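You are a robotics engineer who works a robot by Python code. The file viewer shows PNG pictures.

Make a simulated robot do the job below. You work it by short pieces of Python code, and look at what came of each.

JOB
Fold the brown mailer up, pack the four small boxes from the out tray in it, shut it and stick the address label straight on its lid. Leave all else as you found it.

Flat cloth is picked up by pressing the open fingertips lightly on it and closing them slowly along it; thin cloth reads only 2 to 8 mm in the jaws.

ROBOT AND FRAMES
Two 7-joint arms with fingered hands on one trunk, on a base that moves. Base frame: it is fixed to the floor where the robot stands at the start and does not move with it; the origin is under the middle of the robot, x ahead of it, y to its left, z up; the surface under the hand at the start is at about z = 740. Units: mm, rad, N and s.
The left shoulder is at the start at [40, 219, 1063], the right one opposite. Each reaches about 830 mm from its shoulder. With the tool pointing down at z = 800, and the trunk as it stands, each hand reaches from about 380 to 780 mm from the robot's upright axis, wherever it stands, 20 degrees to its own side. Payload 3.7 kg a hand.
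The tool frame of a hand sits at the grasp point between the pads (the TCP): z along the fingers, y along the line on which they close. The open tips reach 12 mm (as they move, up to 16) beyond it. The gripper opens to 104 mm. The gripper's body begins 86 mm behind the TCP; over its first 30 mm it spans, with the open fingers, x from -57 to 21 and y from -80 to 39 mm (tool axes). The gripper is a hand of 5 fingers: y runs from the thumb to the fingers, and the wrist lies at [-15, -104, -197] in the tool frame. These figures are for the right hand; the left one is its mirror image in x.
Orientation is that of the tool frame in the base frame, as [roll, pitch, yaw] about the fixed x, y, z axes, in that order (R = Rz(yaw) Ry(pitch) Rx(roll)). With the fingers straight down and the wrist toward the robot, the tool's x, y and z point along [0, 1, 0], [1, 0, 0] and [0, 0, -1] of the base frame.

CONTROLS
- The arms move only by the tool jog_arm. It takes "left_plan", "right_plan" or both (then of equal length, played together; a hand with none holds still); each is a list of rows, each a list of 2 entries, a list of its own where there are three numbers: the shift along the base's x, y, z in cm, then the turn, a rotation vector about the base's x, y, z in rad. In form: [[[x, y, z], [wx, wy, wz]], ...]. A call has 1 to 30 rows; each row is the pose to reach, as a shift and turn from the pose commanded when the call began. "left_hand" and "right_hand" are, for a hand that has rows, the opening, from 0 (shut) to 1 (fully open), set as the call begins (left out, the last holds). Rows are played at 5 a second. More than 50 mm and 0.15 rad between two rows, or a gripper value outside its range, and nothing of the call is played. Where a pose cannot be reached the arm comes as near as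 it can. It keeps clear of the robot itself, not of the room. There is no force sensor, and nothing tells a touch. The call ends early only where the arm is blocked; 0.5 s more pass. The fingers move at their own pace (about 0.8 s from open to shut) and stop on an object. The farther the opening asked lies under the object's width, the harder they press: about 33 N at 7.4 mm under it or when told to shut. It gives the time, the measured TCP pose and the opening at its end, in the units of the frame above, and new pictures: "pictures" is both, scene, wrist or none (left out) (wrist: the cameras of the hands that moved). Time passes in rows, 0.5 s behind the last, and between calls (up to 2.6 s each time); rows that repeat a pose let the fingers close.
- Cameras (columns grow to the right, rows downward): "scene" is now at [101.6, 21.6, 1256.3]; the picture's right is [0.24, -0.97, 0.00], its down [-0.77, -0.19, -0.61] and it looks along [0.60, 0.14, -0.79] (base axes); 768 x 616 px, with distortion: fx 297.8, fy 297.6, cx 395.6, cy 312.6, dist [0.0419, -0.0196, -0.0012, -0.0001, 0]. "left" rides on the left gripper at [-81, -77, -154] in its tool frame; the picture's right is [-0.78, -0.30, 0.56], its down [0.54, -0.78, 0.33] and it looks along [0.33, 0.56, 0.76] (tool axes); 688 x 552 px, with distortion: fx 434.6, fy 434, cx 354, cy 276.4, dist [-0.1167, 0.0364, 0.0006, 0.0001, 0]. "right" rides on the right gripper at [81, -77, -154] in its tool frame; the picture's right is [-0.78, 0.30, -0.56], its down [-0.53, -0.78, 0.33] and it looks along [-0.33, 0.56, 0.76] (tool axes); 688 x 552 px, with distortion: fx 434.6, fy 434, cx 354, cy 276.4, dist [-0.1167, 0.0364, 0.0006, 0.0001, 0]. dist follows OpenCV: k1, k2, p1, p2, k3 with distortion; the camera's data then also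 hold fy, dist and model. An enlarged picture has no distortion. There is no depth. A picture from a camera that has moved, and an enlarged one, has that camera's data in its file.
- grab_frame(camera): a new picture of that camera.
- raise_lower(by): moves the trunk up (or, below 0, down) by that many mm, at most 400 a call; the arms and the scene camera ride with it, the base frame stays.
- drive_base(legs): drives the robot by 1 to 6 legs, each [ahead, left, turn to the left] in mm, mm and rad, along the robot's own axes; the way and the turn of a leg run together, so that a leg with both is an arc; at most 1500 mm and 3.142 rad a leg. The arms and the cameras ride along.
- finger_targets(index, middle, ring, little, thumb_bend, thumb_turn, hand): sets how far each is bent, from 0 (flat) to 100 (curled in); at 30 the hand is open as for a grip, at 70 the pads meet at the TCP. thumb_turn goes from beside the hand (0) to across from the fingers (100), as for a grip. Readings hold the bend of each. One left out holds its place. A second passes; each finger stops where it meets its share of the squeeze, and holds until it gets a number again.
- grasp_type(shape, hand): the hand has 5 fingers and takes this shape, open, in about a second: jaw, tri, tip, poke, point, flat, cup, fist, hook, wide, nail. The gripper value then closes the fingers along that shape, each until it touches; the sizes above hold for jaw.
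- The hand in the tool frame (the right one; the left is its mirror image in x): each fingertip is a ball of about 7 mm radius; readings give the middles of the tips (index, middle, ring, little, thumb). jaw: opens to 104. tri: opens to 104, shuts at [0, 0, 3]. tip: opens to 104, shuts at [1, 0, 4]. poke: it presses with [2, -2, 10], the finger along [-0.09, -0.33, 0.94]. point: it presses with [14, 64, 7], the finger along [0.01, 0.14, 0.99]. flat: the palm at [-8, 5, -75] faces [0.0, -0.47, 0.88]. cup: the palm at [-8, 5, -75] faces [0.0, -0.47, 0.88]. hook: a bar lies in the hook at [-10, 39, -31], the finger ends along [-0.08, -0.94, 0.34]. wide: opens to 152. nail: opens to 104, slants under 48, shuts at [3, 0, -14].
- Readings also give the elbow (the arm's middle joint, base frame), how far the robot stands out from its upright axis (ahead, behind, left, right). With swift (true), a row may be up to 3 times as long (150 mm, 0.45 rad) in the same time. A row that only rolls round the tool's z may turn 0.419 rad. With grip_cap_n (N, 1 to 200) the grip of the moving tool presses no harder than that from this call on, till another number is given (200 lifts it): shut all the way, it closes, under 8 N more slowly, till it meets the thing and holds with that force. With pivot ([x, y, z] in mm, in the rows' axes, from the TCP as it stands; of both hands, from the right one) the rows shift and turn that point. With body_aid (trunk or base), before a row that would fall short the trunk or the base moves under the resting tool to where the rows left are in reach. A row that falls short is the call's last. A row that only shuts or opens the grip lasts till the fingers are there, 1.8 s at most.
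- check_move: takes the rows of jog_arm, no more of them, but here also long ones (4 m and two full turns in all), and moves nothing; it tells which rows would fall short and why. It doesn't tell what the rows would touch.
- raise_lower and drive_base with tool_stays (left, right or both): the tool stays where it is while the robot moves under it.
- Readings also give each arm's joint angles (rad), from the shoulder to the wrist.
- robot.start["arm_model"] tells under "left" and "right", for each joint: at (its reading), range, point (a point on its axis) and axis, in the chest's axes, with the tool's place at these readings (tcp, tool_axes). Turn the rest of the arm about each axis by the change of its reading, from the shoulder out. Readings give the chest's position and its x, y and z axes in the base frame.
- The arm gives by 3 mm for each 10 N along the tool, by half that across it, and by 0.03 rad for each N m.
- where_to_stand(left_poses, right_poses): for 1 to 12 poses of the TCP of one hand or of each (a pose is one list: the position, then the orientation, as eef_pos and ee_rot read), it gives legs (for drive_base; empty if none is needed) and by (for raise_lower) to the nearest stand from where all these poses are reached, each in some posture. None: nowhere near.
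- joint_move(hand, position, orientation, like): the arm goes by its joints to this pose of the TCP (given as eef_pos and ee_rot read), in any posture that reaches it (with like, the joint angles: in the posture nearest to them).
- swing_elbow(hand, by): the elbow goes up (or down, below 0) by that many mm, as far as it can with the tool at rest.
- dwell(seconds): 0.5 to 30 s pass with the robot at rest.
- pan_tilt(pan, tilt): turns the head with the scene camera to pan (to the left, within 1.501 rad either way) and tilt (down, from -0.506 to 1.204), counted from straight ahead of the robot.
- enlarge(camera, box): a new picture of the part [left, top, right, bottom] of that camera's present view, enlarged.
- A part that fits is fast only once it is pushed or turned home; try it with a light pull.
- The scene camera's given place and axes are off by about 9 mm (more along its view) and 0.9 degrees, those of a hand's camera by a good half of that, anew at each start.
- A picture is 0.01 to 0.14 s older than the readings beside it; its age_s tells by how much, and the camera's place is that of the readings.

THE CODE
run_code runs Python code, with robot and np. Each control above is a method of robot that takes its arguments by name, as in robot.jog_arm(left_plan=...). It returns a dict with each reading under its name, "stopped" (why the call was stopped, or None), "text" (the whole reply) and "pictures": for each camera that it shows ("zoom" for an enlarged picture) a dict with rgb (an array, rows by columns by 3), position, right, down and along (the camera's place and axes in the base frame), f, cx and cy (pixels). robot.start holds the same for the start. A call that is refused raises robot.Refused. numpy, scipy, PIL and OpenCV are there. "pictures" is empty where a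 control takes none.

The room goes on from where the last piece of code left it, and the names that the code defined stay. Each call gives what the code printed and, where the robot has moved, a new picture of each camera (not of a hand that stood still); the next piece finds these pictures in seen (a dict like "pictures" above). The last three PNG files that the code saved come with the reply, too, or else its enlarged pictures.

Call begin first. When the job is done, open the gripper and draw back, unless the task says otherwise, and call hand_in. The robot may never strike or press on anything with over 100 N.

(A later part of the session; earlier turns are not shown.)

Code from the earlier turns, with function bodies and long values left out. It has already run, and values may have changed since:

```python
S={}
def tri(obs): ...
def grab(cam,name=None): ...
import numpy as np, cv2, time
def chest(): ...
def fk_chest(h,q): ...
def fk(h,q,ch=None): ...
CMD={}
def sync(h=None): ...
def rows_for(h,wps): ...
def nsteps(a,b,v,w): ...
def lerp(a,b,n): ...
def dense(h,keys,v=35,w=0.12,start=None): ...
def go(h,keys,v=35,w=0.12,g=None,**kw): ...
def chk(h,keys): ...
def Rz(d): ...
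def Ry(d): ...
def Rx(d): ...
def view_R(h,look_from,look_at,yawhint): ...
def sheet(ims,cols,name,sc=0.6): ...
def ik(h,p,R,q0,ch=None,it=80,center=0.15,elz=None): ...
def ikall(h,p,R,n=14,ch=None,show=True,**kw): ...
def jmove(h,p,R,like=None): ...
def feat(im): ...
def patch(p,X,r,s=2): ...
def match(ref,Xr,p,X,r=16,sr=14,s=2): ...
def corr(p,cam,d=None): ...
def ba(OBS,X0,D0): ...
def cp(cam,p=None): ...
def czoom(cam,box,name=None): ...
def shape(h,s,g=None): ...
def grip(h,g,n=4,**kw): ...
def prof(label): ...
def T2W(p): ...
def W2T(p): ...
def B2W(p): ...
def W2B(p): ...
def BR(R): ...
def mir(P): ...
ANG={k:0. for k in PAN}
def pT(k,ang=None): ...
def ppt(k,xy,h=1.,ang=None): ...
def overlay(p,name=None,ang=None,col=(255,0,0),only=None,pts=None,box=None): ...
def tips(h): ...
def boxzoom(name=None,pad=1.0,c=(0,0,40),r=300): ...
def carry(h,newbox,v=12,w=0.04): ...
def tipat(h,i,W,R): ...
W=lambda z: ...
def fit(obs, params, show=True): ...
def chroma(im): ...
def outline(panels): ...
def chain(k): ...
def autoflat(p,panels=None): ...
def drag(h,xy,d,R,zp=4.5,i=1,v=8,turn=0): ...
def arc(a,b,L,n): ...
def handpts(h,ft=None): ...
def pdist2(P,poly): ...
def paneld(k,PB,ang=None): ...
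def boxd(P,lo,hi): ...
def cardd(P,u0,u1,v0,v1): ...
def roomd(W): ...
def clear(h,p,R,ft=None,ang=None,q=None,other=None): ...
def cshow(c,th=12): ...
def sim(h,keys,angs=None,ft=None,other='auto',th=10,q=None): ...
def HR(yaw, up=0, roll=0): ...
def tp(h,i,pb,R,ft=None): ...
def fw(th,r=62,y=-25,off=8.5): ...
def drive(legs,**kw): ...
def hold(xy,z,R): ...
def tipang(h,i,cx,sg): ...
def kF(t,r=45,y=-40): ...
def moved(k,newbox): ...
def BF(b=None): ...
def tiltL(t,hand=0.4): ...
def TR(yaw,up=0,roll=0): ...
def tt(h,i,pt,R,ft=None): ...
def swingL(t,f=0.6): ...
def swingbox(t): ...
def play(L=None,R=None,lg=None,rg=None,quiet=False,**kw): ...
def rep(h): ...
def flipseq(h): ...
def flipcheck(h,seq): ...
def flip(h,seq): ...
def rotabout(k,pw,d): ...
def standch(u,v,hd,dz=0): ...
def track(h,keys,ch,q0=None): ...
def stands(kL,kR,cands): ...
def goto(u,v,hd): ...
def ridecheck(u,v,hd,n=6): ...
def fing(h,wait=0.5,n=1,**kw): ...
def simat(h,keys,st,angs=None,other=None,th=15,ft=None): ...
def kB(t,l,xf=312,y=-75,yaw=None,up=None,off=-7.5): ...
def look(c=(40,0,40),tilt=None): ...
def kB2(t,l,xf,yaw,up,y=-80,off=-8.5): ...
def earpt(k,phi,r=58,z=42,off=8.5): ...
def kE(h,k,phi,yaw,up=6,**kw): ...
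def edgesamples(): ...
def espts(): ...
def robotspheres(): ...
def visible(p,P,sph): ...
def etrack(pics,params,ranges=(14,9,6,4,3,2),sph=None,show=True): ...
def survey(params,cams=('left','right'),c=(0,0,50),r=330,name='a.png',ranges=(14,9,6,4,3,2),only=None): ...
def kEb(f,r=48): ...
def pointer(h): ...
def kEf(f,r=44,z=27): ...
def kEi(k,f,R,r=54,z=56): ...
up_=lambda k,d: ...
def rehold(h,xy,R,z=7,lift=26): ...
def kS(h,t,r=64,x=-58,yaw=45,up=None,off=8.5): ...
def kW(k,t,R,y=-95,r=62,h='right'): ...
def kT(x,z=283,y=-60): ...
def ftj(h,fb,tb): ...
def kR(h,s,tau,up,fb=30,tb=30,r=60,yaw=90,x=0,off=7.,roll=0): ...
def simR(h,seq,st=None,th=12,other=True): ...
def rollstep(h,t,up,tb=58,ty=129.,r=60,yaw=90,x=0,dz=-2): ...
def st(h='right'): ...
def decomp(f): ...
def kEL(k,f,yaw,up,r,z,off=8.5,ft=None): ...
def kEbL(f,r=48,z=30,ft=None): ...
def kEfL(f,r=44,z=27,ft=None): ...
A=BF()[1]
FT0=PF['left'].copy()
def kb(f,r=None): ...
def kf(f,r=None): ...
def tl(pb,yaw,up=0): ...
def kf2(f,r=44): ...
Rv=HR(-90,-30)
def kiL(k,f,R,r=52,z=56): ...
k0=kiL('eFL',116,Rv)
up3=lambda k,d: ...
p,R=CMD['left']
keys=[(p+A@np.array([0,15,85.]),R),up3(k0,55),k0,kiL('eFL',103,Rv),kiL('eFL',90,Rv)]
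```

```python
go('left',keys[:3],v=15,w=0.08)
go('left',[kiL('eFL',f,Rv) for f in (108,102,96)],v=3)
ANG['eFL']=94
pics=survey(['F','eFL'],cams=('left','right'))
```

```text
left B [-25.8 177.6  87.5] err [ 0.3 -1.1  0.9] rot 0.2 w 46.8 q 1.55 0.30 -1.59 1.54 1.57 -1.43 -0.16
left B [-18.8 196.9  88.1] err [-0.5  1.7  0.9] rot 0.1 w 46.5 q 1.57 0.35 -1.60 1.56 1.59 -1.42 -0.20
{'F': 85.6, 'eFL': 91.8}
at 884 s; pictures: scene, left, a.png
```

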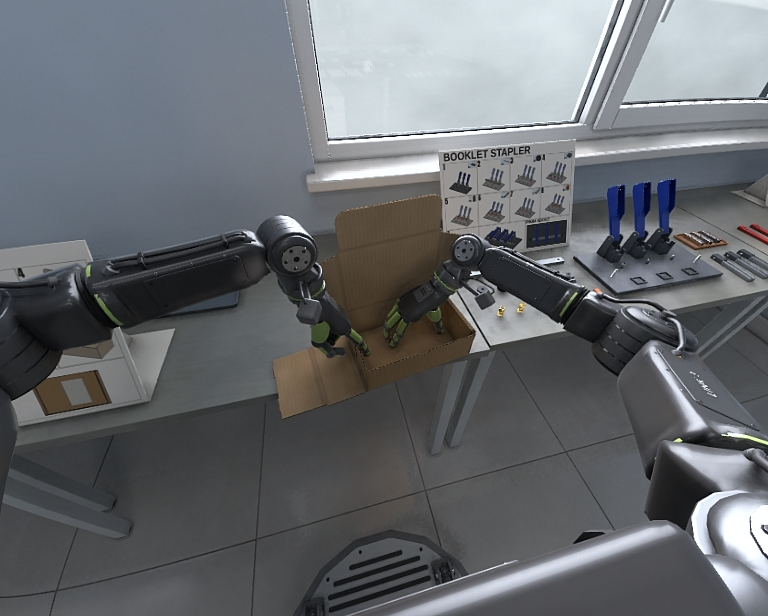

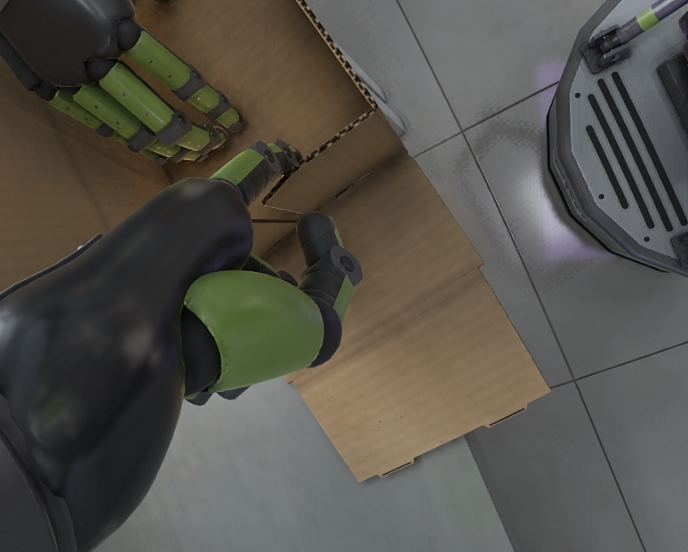

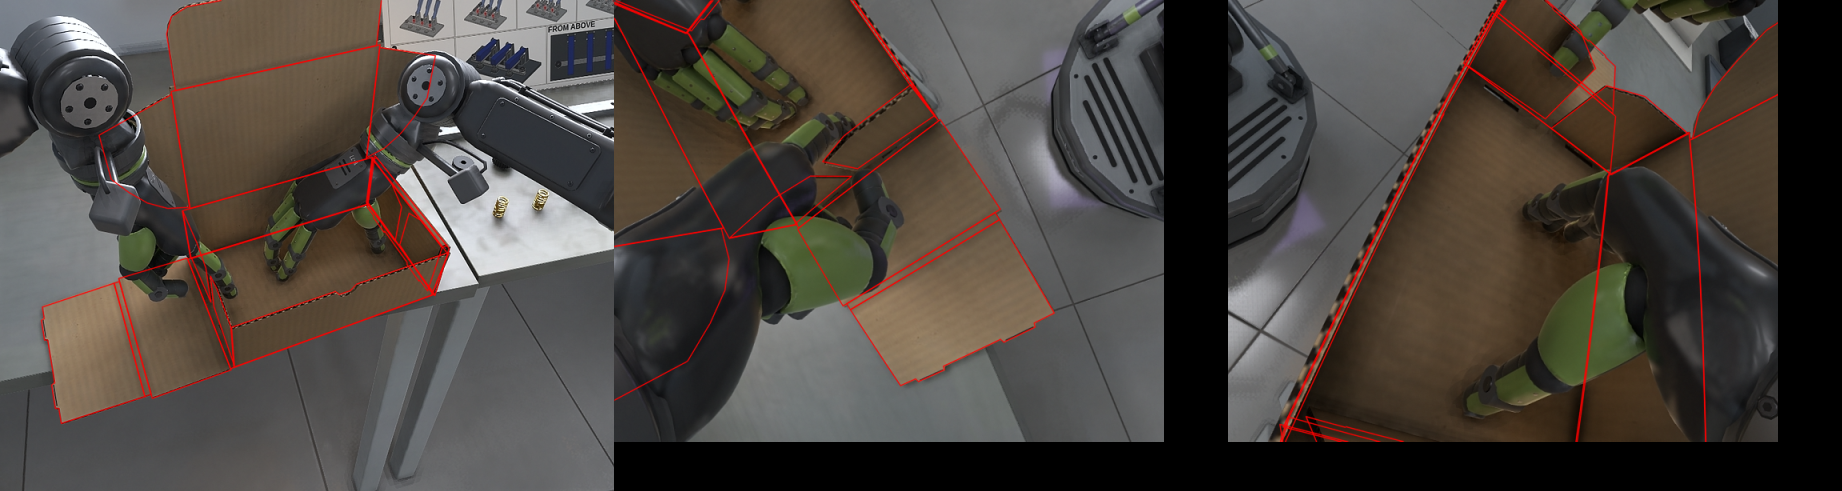

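```python
Rw=HR(-55,-20)
def kWL(t,y=70,r=58): return tp('left',0,ppt('F',(-(76+r),y),-6.5,dict(ANG,F=t))[0],Rw,FT0)
k1=kiL('eFL',102,Rv)
keys=[k1,up3(k1,55),up3(kWL(72),55),kWL(72),kWL(82)]
sim('left',keys,th=14)
go('left',keys,v=15,w=0.08)
go('left',[kWL(86),kWL(90)],v=2)
ANG['F']=89
pics=survey(['u','v','yaw','F','eFL','B','eBL'],cams=('left','right'))
```

```text
0 e0 m0.59 eFL:4(index)
1 e0 m0.52 
2 e0 m0.43 
3 e0 m0.44 F:11(index)
4 e0 m0.46 F:2(index)
left B [-138.5  157.    69.5] err [-0.2  0.3  2.5] rot 0.1 w 46.5 q 1.56 0.36 -1.66 2.05 1.28 -1.31 0.93
left B [-131.5  156.4   69.8] err [-1.2 -0.2  1.2] rot 0.6 w 46.9 q 1.56 0.37 -1.66 2.03 1.29 -1.30 0.90
{'u': 51.4, 'v': 182.0, 'yaw': 9.0, 'F': 91.0, 'eFL': 96.1, 'B': 89.0, 'eBL': 93.3}
at 892 s; pictures: scene, left, a.png
```

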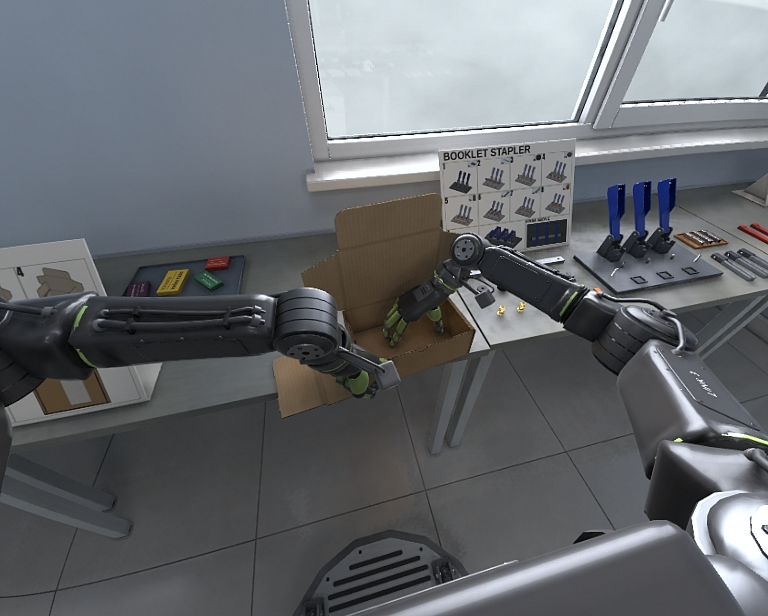

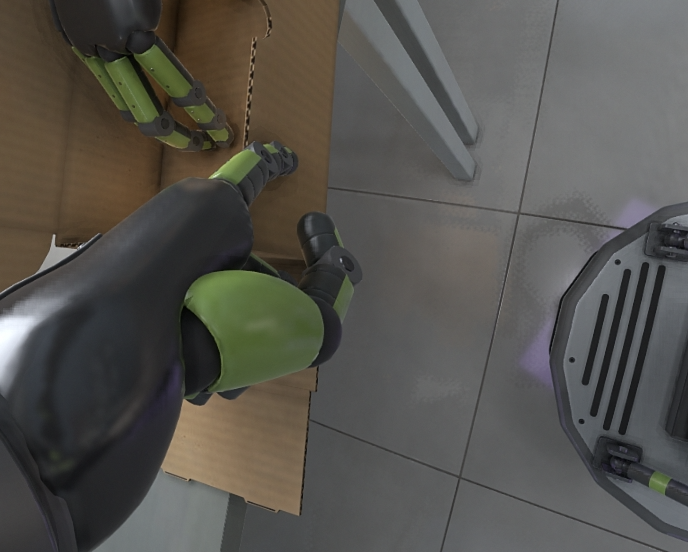

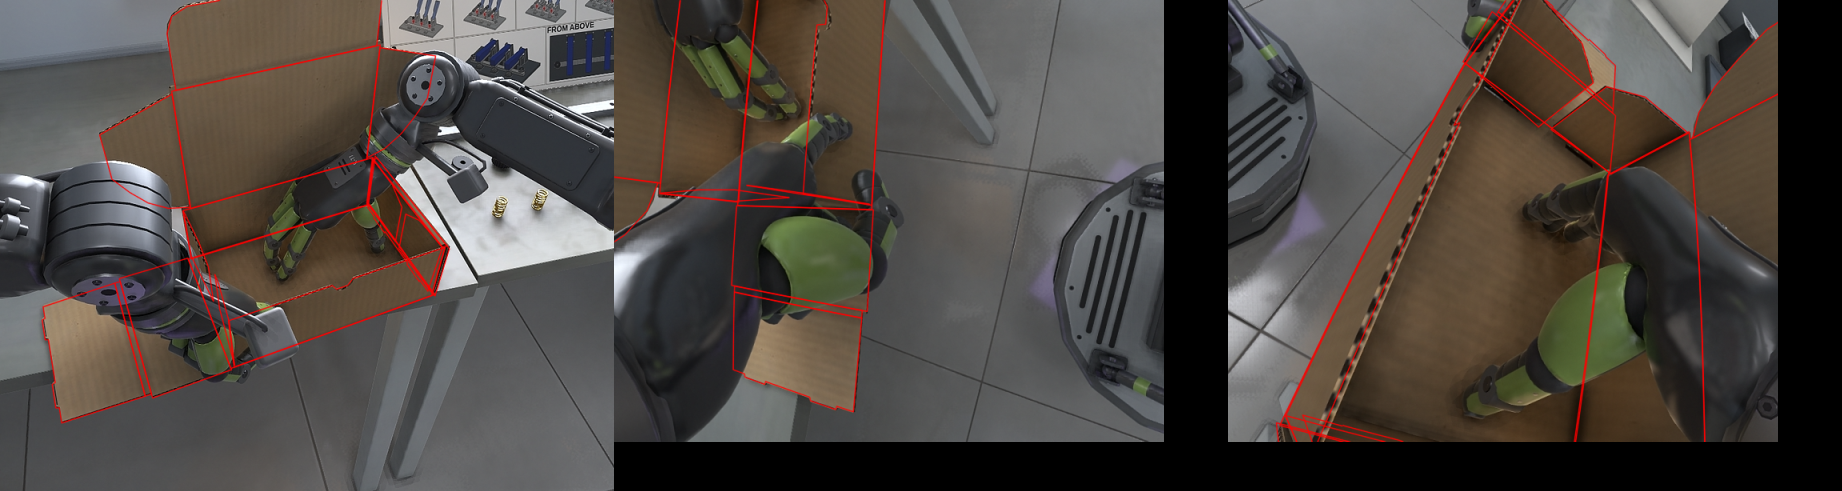

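```python
go('left',[kWL(80),kWL(65)],v=8,quiet=True)
survey(['u','v','yaw','F','eFL','B','eBL'],cams=('left','right'),name=None)
def kSL(t,r=64,x=-56,yaw=55,up=None):
    pb=ppt('SL',(x,118+r),-7.5,dict(ANG,SL=t))[0]
    return tp('left',0,pb,HR(-yaw,np.interp(t,[0,25,60,92],[46,42,25,12]) if up is None else up),FT0)
keys=[tl((-115,140,50),58,5),tl((-112,185,-5),55,35),tl((-100,184,-24),55,46),kSL(-14)]+[kSL(t) for t in (0,15,30,45,60,75,90)]
angs=[{}]*4+[{'SL':t} for t in (0,15,30,45,60,75,90)]
sim('left',keys,angs,th=12); print(chk('left',keys)[:300])
```

```text
{'u': 51.2, 'v': 182.0, 'yaw': 9.1, 'F': 91.4, 'eFL': 96.6, 'B': 88.9, 'eBL': 92.5}
0 e0 m0.05 
1 e0 m0.40 
2 e0 m0.68 
3 e0 m0.77 
4 e0 m0.71 SL:-2(index) TL:-2(index) IL:-1(index)
5 e0 m0.61 SL:-2(index) TL:2(index) IL:3(index)
6 e0 m0.49 SL:-2(index) TL:3(index) IL:6(index)
7 e0 m0.35 SL:-2(index) TL:4(index) IL:7(index)
8 e0 m0.25 SL:-2(index) TL:5(index) IL:9(index)
9 e0 m0.20 SL:-2(index) TL:6(index) IL:10(index)
10 e0 m0.19 SL:-2(index) eFL:3(index) TL:7(index) IL:11(index) F:12(index)
every row is in reach
left fingertips at the last pose, as now bent (base frame): [[304.0, -111.0, 807.0], [229.0, -30.0, 816.0], [234.0, -16.0, 820.0], [241.0, -7.0, 824.0], [250.0, -81.0, 802.0]]
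at 897 s; pictures: scene, left, 1114_zoom.png
```

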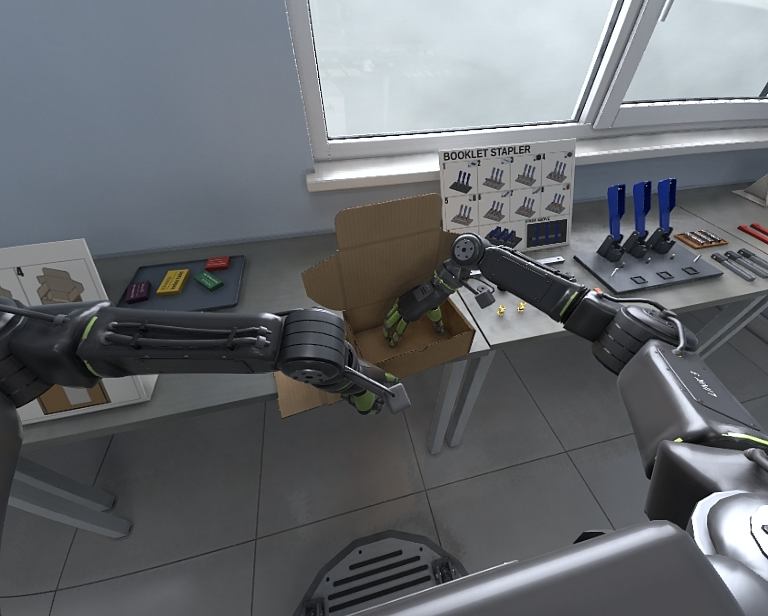

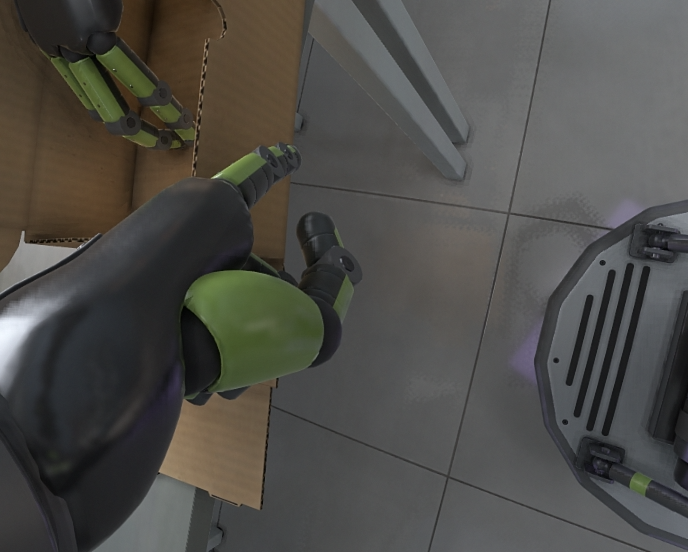

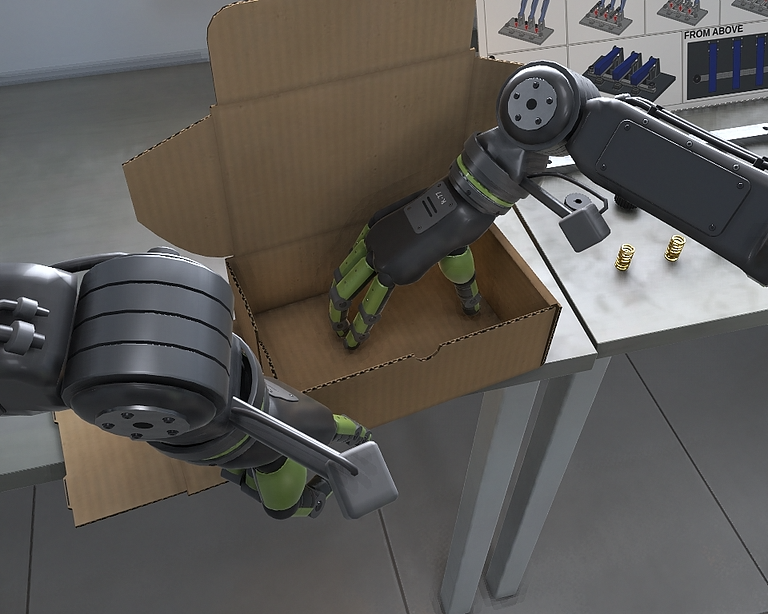

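```python
go('left',keys[:4],v=16,w=0.09)
go('left',keys[4:],v=6,w=0.08)
ANG['SL']=88
pics=survey(['u','v','yaw','SL','F','B'],cams=('left','right'),name='b.png')
go('left',[kSL(t) for t in (80,65,50,38,30)],v=8,w=0.08)
ANG['SL']=47
pics=survey(['u','v','yaw','SL','F','B','eFL','eBL'],cams=('left','right'))
```

```text
left B [ -74.7  224.5 -108. ] err [-0.2  0.1  0.2] rot 0.2 w 47.5 q 0.47 0.85 -1.49 1.74 -1.79 -0.55 2.54
left B [-97.  205.2  20.7] err [-0.2  0.5  0.6] rot 0.5 w 54.4 q 1.36 0.83 -1.89 2.32 0.31 -0.82 1.20
{'u': 52.0, 'v': 181.9, 'yaw': 9.5, 'SL': 90.8, 'F': 91.2, 'B': 88.3}
left B [-79.2 231.9 -52.9] err [0.6 0.3 0.9] rot 0.4 w 46.3 q 0.52 0.98 -1.44 2.04 -1.15 -0.41 1.95
{'u': 56.5, 'v': 180.1, 'yaw': 14.7, 'SL': 52.7, 'F': 91.6, 'B': 88.5, 'eFL': 93.0, 'eBL': 92.2}
at 915 s; pictures: scene, left, b.png, a.png
```

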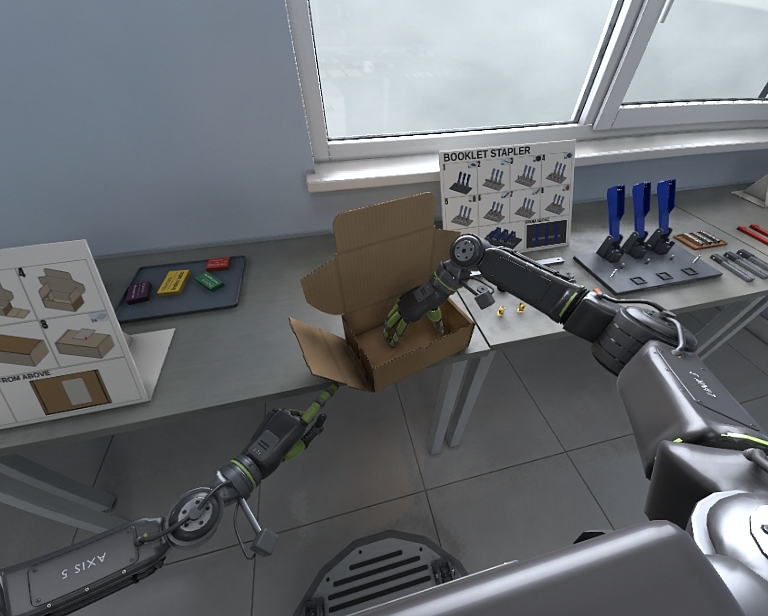

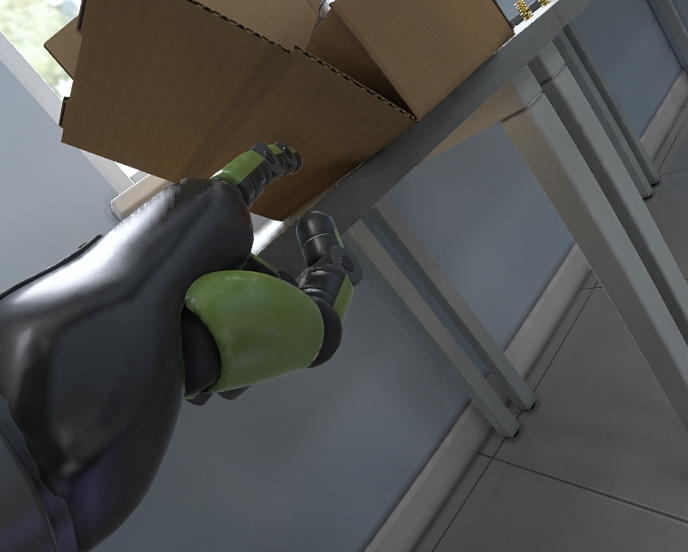

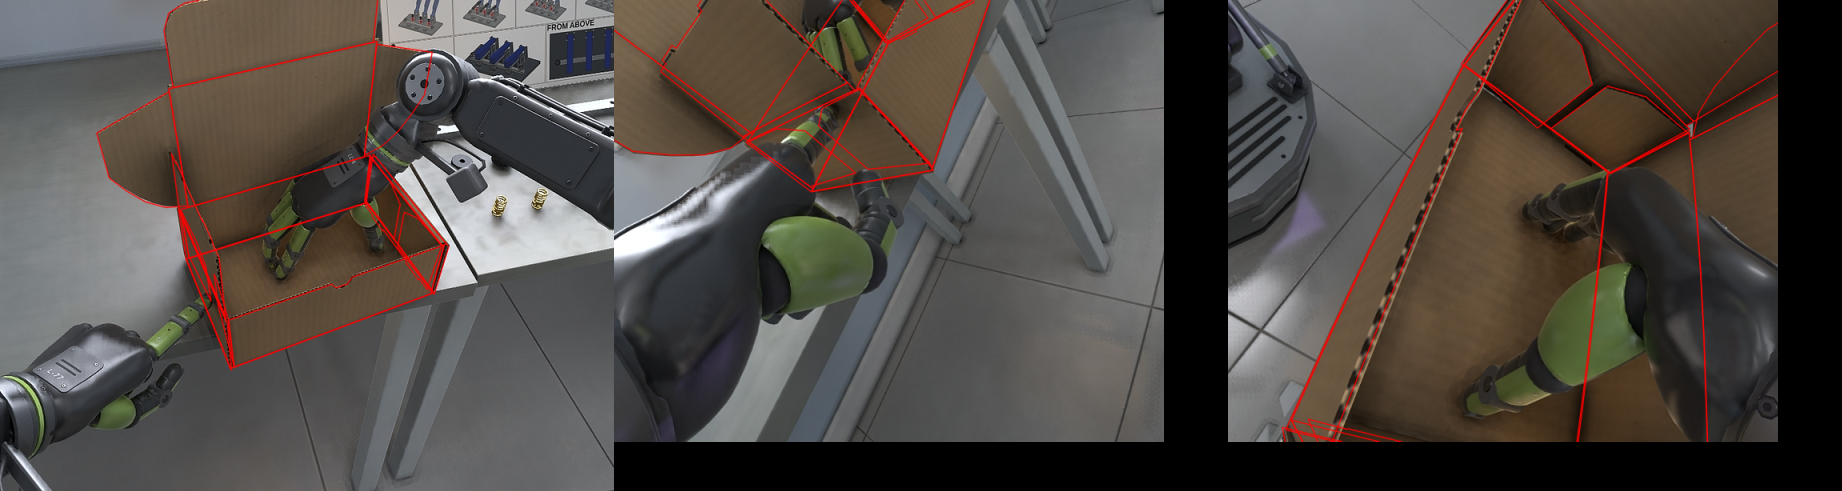

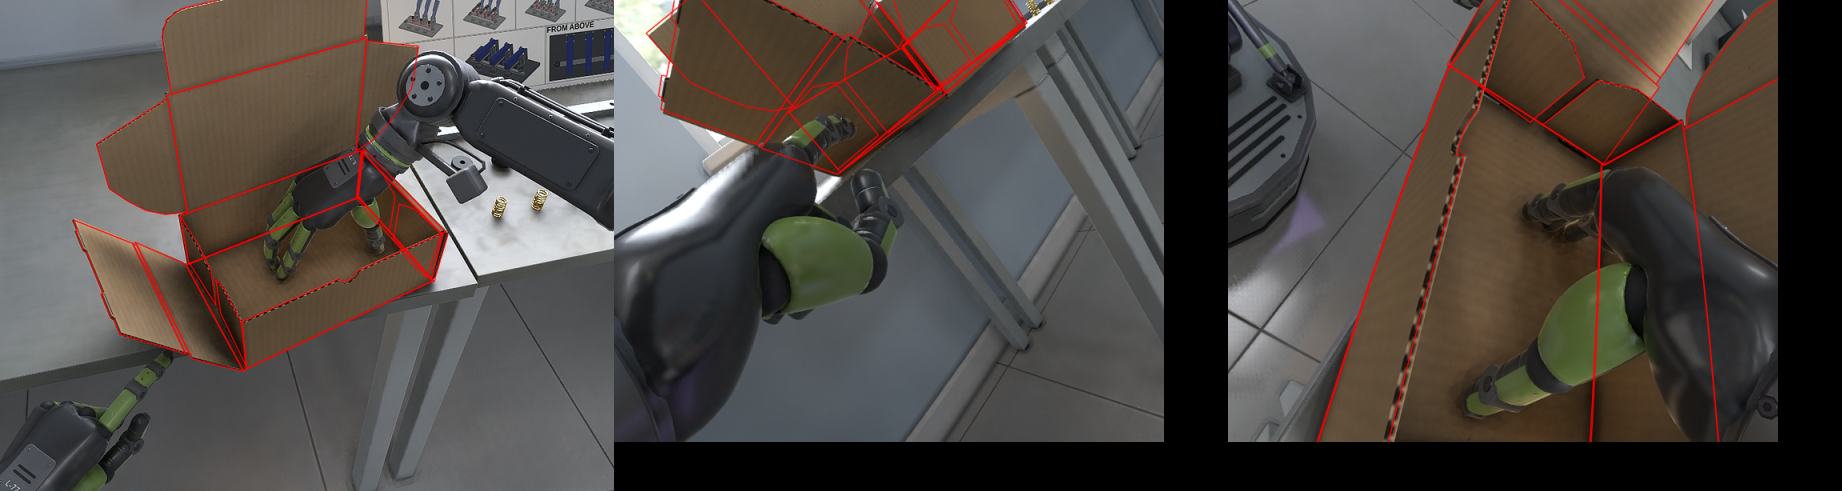

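```python
A=BF()[1]
keys=[tl((-100,235,35),58,36),tl((-95,300,130),70,25),tl((-50,290,215),80,15)]
sim('left',keys); print(chk('left',keys)[:200])
go('left',keys,v=20,w=0.09)
rehold('right',(6,-32),HR(85,-1),z=6)
shape('left','jaw',1.0); fing('left',n=1,index=30,middle=30,ring=30,little=30,thumb_bend=50)
pics=survey(['u','v','yaw','SL','F','B','eFL','eBL'],cams=('left','right'))
seq=[(44,0,48,30,50),(55,0,48,30,50),(70,0,48,30,50),(90,0,48,30,50),(90,30,45,30,50),(90,60,36,30,50),(90,90,24,30,55),(90,110,18,33,55),(90,130,12,42,55),(90,150,6,54,55),(90,165,3,64,55)]
simR('left',seq)
print(chk('left',[kR('left',*a)[0] for a in seq])[:300])
```

```text
0 e0 m0.26 
1 e0 m0.06 
2 e0 m0.25 
every row is in reach
left fingertips at the last pose, as now bent (base frame): [[236.0, 29.0, 956.0], [192.0, 130.0, 962.0], [202.0, 142.0, 966.0], [211.0, 149.0, 970.0], [195.0, 75.0, 950.0]]
left B [-52.6 376.8 167.7] err [1.  0.5 0.9] rot 0.2 w 46.6 q -0.23 2.23 -0.08 2.27 0.15 0.39 1.46
right B [  6.4 -30.9  13.7] err [0.4 1.1 7.7] rot 1.5 w 96.8 q 1.12 0.64 -1.12 1.20 1.80 -1.40 -1.32
{'u': 56.5, 'v': 180.6, 'yaw': 14.9, 'SL': 53.5, 'F': 92.1, 'B': 88.5, 'eFL': 92.3, 'eBL': 92.1}
(44, 0, 48, 30, 50) e107 m0.02 tip [  0. 228.  96.] thumb [-13. 292.  27.] IL:-4(middle)
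(55, 0, 48, 30, 50) e78 m0.02 tip [  0. 208. 115.] thumb [-13. 272.  47.] IL:-1(middle)
(70, 0, 48, 30, 50) e60 m0.02 tip [ -0. 175. 135.] thumb [-13. 239.  66.] IL:-1(middle)
(90, 0, 48, 30, 50) e99 m0.02 tip [ -0. 126. 146.] thumb [-13. 190.  77.] IL:-1(middle)
(90, 30, 45, 30, 50) e133 m0.02 tip [ -0.  93. 142.] thumb [-13. 161.  77.] IL:-1(middle)
(90, 60, 36, 30, 50) e152 m0.02 tip [ -0.  67. 122.] thumb [-13. 144.  68.] IL:-1(middle)
(90, 90, 24, 30, 55) e174 m0.02 tip [ 0. 54. 92.] thumb [-13. 134.  58.] IL:-1(middle) SL:7(thumb) other:35(ring/middle)
(90, 110, 18, 33, 55) e198 m0.02 tip [-0. 54. 70.] thumb [-13. 134.  46.] IL:-1(middle) SL:6(thumb) other:21(ring/middle)
(90, 130, 12, 42, 55) e231 m0.02 tip [-0. 61. 50.] thumb [-13. 132.  37.] IL:-1(index) SL:4(thumb) eFL:10(thumb) other:20(ring/middle)
(90, 150, 6, 54, 55) e273 m0.02 tip [-0. 75. 34.] thumb [-13. 131.  29.] IL:-2(index) SL:4(thumb) eFL:10(thumb) other:23(ring/middle)
(90, 165, 3, 64, 55) e295 m0.02 tip [ 0. 89. 25.] thumb [-13. 132.  24.] IL:-2(index) SL:4(thumb) eFL:10(thumb) other:30(ring/middle)
[-1.1  2.5  0.6  1.8  0.6  0.1  1.3]
left hand would fall short: row 1, 2, 3, 4, 5, 6, 7, 8, 9, 10, 11 (row 1: joint 1, 2 at its end (1 is at the shoulder); short by 16.0 mm and 0.052 rad; another posture of the arm reaches the last pose; with body_aid the robot looks for a place from which the rows are in reach)
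left fingertips at the
at 931 s; pictures: scene, right, left, a.png
```

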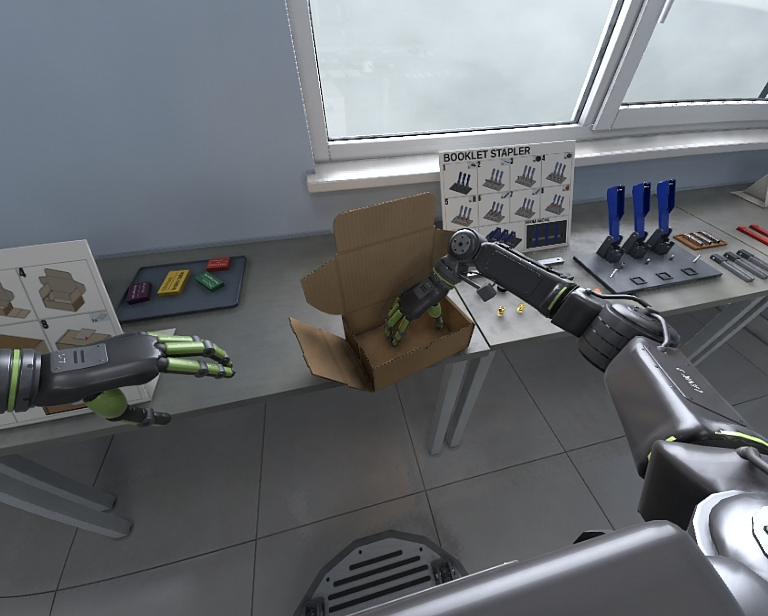

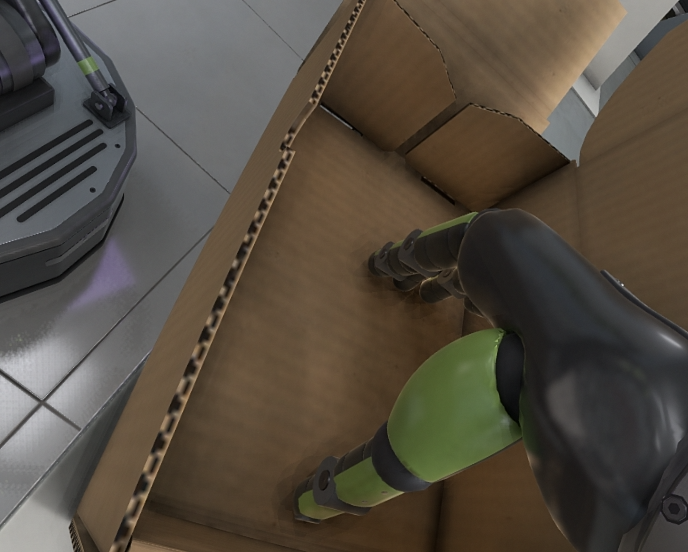

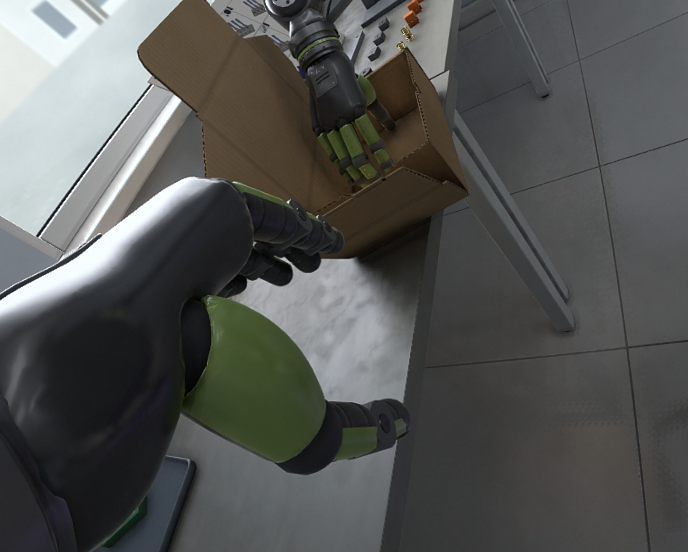

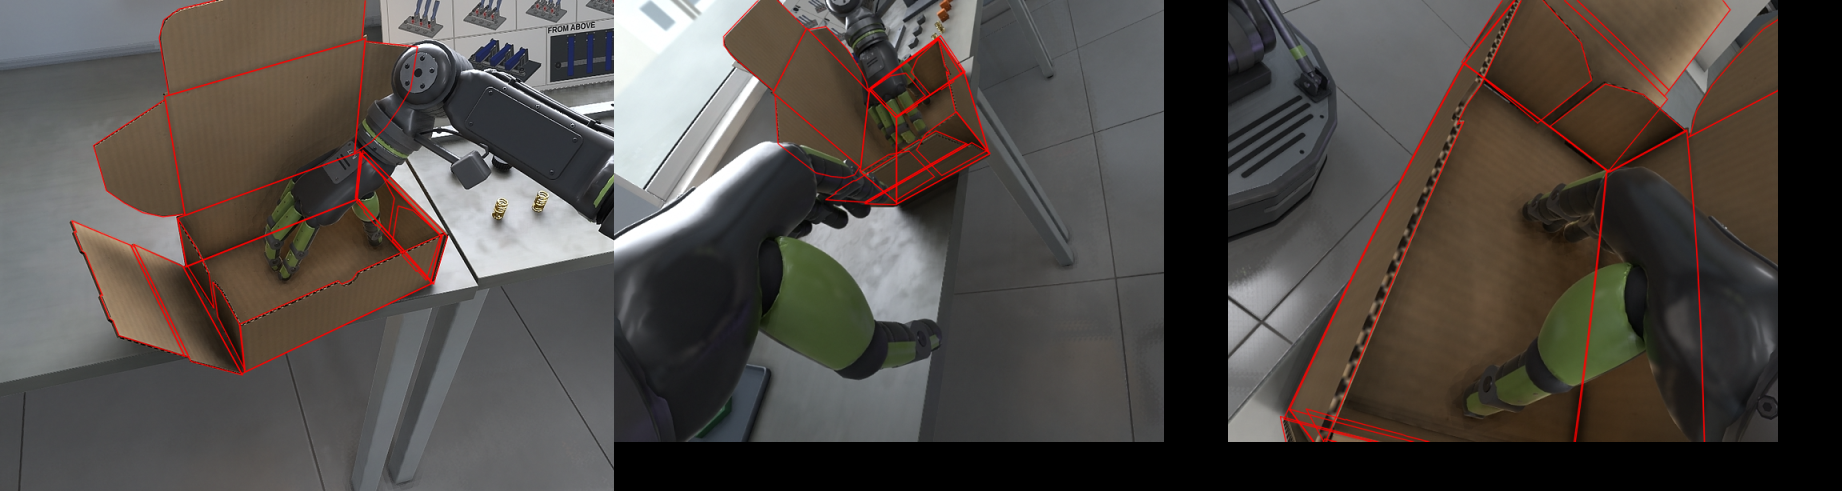

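```python
def jcheck(h,q1,n=12,ft=None):
    q0=np.array(S[h+'_joint angles']); h2='left' if h=='right' else 'right'; w={}
    for t in np.linspace(0,1,n):
        q=q0+(np.array(q1)-q0)*t; p,R,pts,_=fk(h,q); c=clear(h,p,R,ft,None,q,CMD[h2])
        for k,v in c.items():
            if k not in w or v[0]<w[k][0]: w[k]=v
        if n<=12: print(W2T(p).round(),end=' ')
    print('\n',cshow(w,60),'| other',w['other'])
kt=tp('left',1,(-30,262,190),HR(-88,35),ftj('left',30,50))
o=ikall('left',*kt)
good=[x for x in o if x[0][4]>0 and x[0][5]<0]
for x in good[:2]: jcheck('left',x[0])
```

```text
q 0.23 0.81 -0.04 2.14 1.81 -1.14 -0.70 margin 0.37 elbow [-90. 305. 855.] wrist [ 155.  237. 1001.]
  q -0.70 2.09 0.24 2.14 0.60 0.54 0.83 margin 0.37 elbow [ -50.  356. 1174.] wrist [ 155.  237. 1001.]
  q 1.16 1.38 -1.34 2.14 -0.60 0.54 1.91 margin 0.37 elbow [ -98.  382. 1035.] wrist [ 155.  237. 1001.]
[-92. 529. 169.] [-49. 535. 190.] [-14. 553. 206.] [ 11. 575. 214.] [ 26. 596. 210.] [ 32. 609. 198.] [ 30. 611. 180.] [ 21. 599. 162.] [  7. 576. 148.] [-13. 544. 141.] [-37. 507. 145.] [-65. 472. 159.] 
  | other (np.float64(264.05225306212753), 'middle/middle')
at 931 s; pictures: none, as the robot has not moved
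```

```python
jmove('left',kt[0],kt[1],like=good[0][0])
k0=kR('left',45,0,48,30,50)[0]; A=BF()[1]
app=[(k0[0]+A@np.array([-8,38,60.]),k0[1]),(k0[0]+A@np.array([0,30,8.]),k0[1]),k0]
sim('left',app)
simR('left',seq)
print(chk('left',app+[kR('left',*a)[0] for a in seq])[:300])
```

```text
left jmove None [232.   51.9 899. ] [0.31, 1.08, -0.28, 2.15, 2.0, -0.86, -0.8] elbow [-101.3, 350.6, 921.6]
0 e0 m0.61 
1 e0 m0.73 
2 e0 m0.74 
(44, 0, 48, 30, 50) e0 m0.75 tip [  0. 228.  96.] thumb [-13. 292.  27.] IL:-4(middle)
(55, 0, 48, 30, 50) e0 m0.70 tip [  0. 208. 115.] thumb [-13. 272.  47.] IL:-1(middle)
(70, 0, 48, 30, 50) e0 m0.67 tip [ -0. 175. 135.] thumb [-13. 239.  66.] IL:-1(middle)
(90, 0, 48, 30, 50) e0 m0.69 tip [ -0. 126. 146.] thumb [-13. 190.  77.] IL:-1(middle)
(90, 30, 45, 30, 50) e0 m0.71 tip [ -0.  93. 142.] thumb [-13. 161.  77.] IL:-1(middle)
(90, 60, 36, 30, 50) e0 m0.73 tip [ -0.  67. 122.] thumb [-13. 144.  68.] IL:-1(middle)
(90, 90, 24, 30, 55) e0 m0.76 tip [ 0. 54. 92.] thumb [-13. 134.  58.] IL:-1(middle) SL:7(thumb) other:35(ring/middle)
(90, 110, 18, 33, 55) e0 m0.78 tip [-0. 54. 70.] thumb [-13. 134.  46.] IL:-1(middle) SL:6(thumb) other:21(ring/middle)
(90, 130, 12, 42, 55) e0 m0.76 tip [-0. 61. 50.] thumb [-13. 132.  37.] IL:-1(index) SL:4(thumb) eFL:10(thumb) other:20(ring/middle)
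(90, 150, 6, 54, 55) e0 m0.74 tip [-0. 75. 34.] thumb [-13. 131.  29.] IL:-2(index) SL:4(thumb) eFL:10(thumb) other:23(ring/middle)
(90, 165, 3, 64, 55) e0 m0.74 tip [ 0. 89. 25.] thumb [-13. 132.  24.] IL:-2(index) SL:4(thumb) eFL:10(thumb) other:30(ring/middle)
[ 1.   0.3 -1.1  1.6  1.2 -1.1 -0.3]
every row is in reach
left fingertips at the last pose, as now bent (base frame): [[370.0, -176.0, 769.0], [385.0, -169.0, 769.0], [400.0, -163.0, 772.0], [413.0, -152.0, 790.0], [332.0, -92.0, 763.0]]
at 937 s; pictures: scene, left
```

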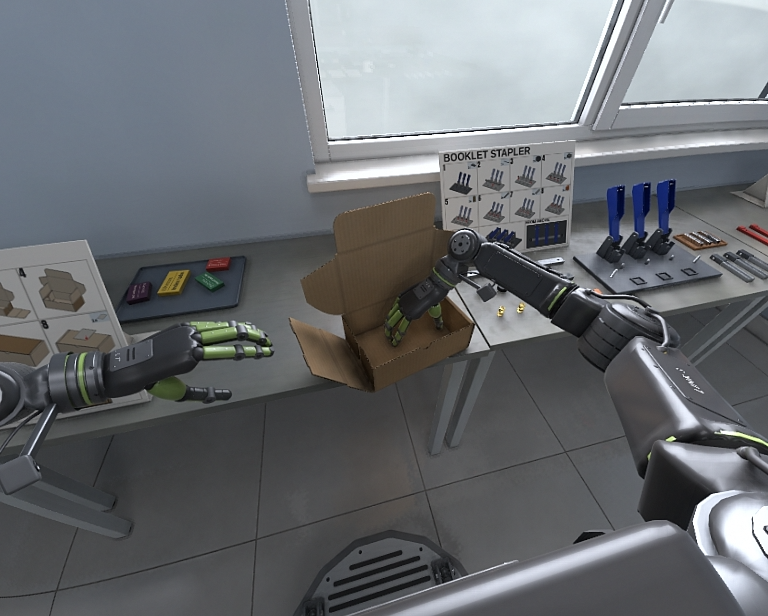

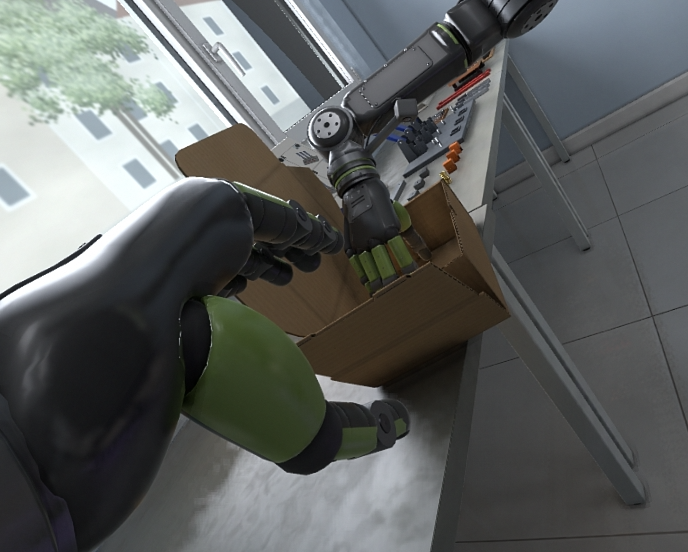

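```python
go('left',app,v=22,w=0.1)
go('left',[kR('left',s,0,48,30,50)[0] for s in (52,60,70,80,90)],v=12)
go('left',[kR('left',90.5,t,u,30,50)[0] for t,u in ((10,47),(20,46),(30,45),(40,42),(50,39),(60,36),(70,32))],v=8)
ANG.update(SL=90,TL=35,IL=35)
pics=survey(['u','v','yaw','SL','TL','IL','F','B'],cams=('left','right'))
print(W2B(tips('left')).round(1))
```

```text
left B [-10.9 268.3  56.5] err [ 0.1 -0.7  0.2] rot 0.4 w 78.2 q 0.20 0.70 -0.32 1.77 2.10 -0.95 -1.33
left B [ -9.7 170.  103.3] err [ 1.3  1.2 -1.2] rot 0.4 w 77.2 q 0.45 0.58 -0.55 1.83 1.86 -0.77 -1.03
left B [-10.2 111.8  84.4] err [ 0.8 -0.7  0.1] rot 0.4 w 74.6 q 0.71 0.49 -0.81 1.78 1.44 -0.81 -0.58
{'u': 56.4, 'v': 181.1, 'yaw': 15.0, 'SL': 91.4, 'TL': 33.8, 'IL': 35.1, 'F': 90.5, 'B': 88.9}
[[-15.   62.5 111.1]
 [ -0.1  58.8 114.2]
 [ 17.3  60.8 115.8]
 [ 32.8  73.7 130.4]
 [-13.9 138.7  64.4]]
at 948 s; pictures: scene, left, a.png
```

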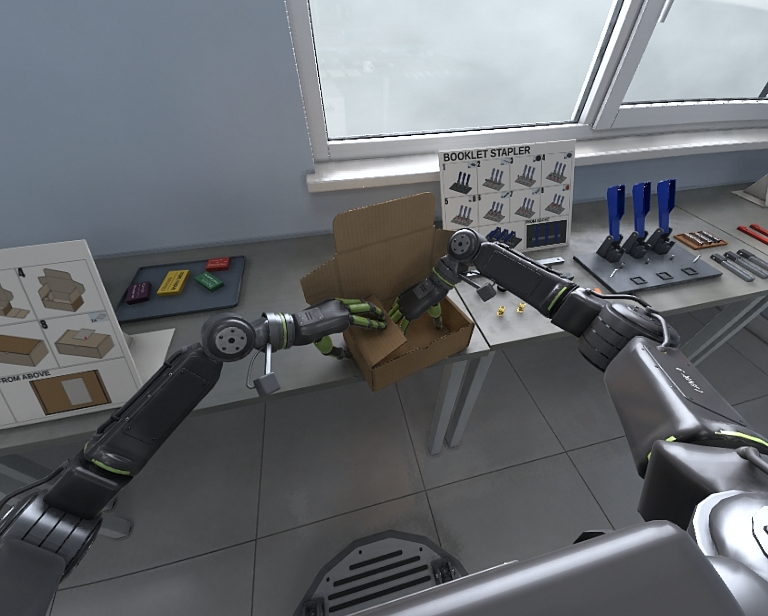

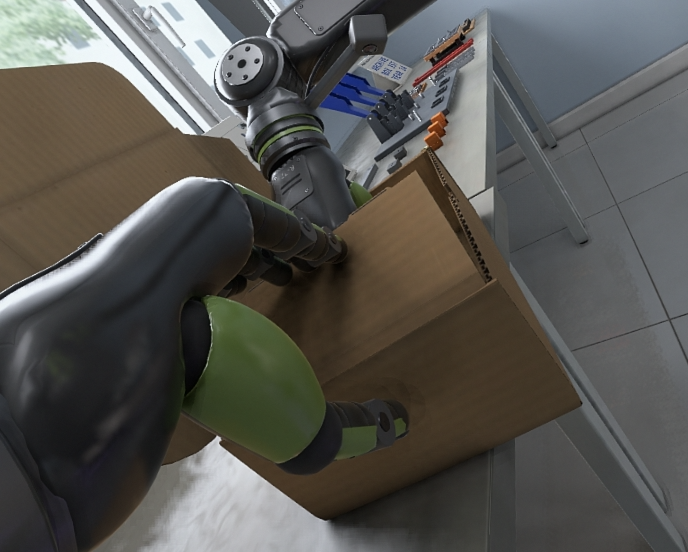

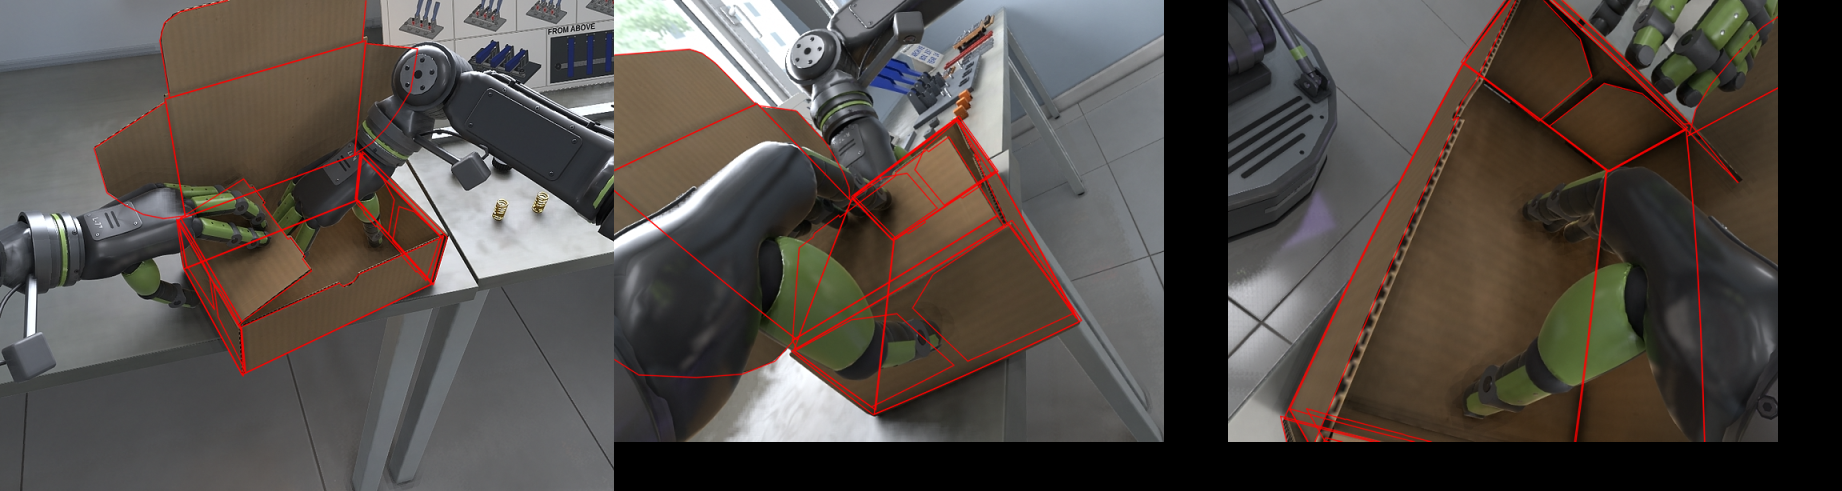

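```python
go('left',[kR('left',90,t,u,30,50)[0] for t,u in ((80,28),(90,24))],v=8)
fing('left',n=1,thumb_bend=57)
go('left',[kR('left',90,t,u,31,57)[0] for t,u in ((100,21),(108,18))],v=6)
ANG.update(SL=90,TL=53,IL=53)
pics=survey(['u','v','yaw','SL','TL','IL','F','B'],cams=('left','right'))
st('left')
```

```text
left B [-10.2 110.4  72.2] err [0.8 0.6 0.5] rot 0.2 w 74.2 q 0.80 0.48 -0.90 1.76 1.34 -0.89 -0.45
left B [ -9.7 110.2  58.5] err [1.3 0.  0.1] rot 0.5 w 70.9 q 0.85 0.45 -0.94 1.74 1.28 -0.96 -0.38
{'u': 56.7, 'v': 181.3, 'yaw': 14.7, 'SL': 90.5, 'TL': 77.2, 'IL': 25.1, 'F': 91.0, 'B': 88.8}
[30.0, 29.0, 30.0, 31.0, 56.0, 97.0] w 70.9 [[-16.2, 53.4, 74.3], [1.3, 51.1, 74.5], [17.1, 53.8, 76.8], [-15.8, 135.1, 47.1]] tcp [-10.6 110.1  58.5]
at 954 s; pictures: scene, left, a.png
```

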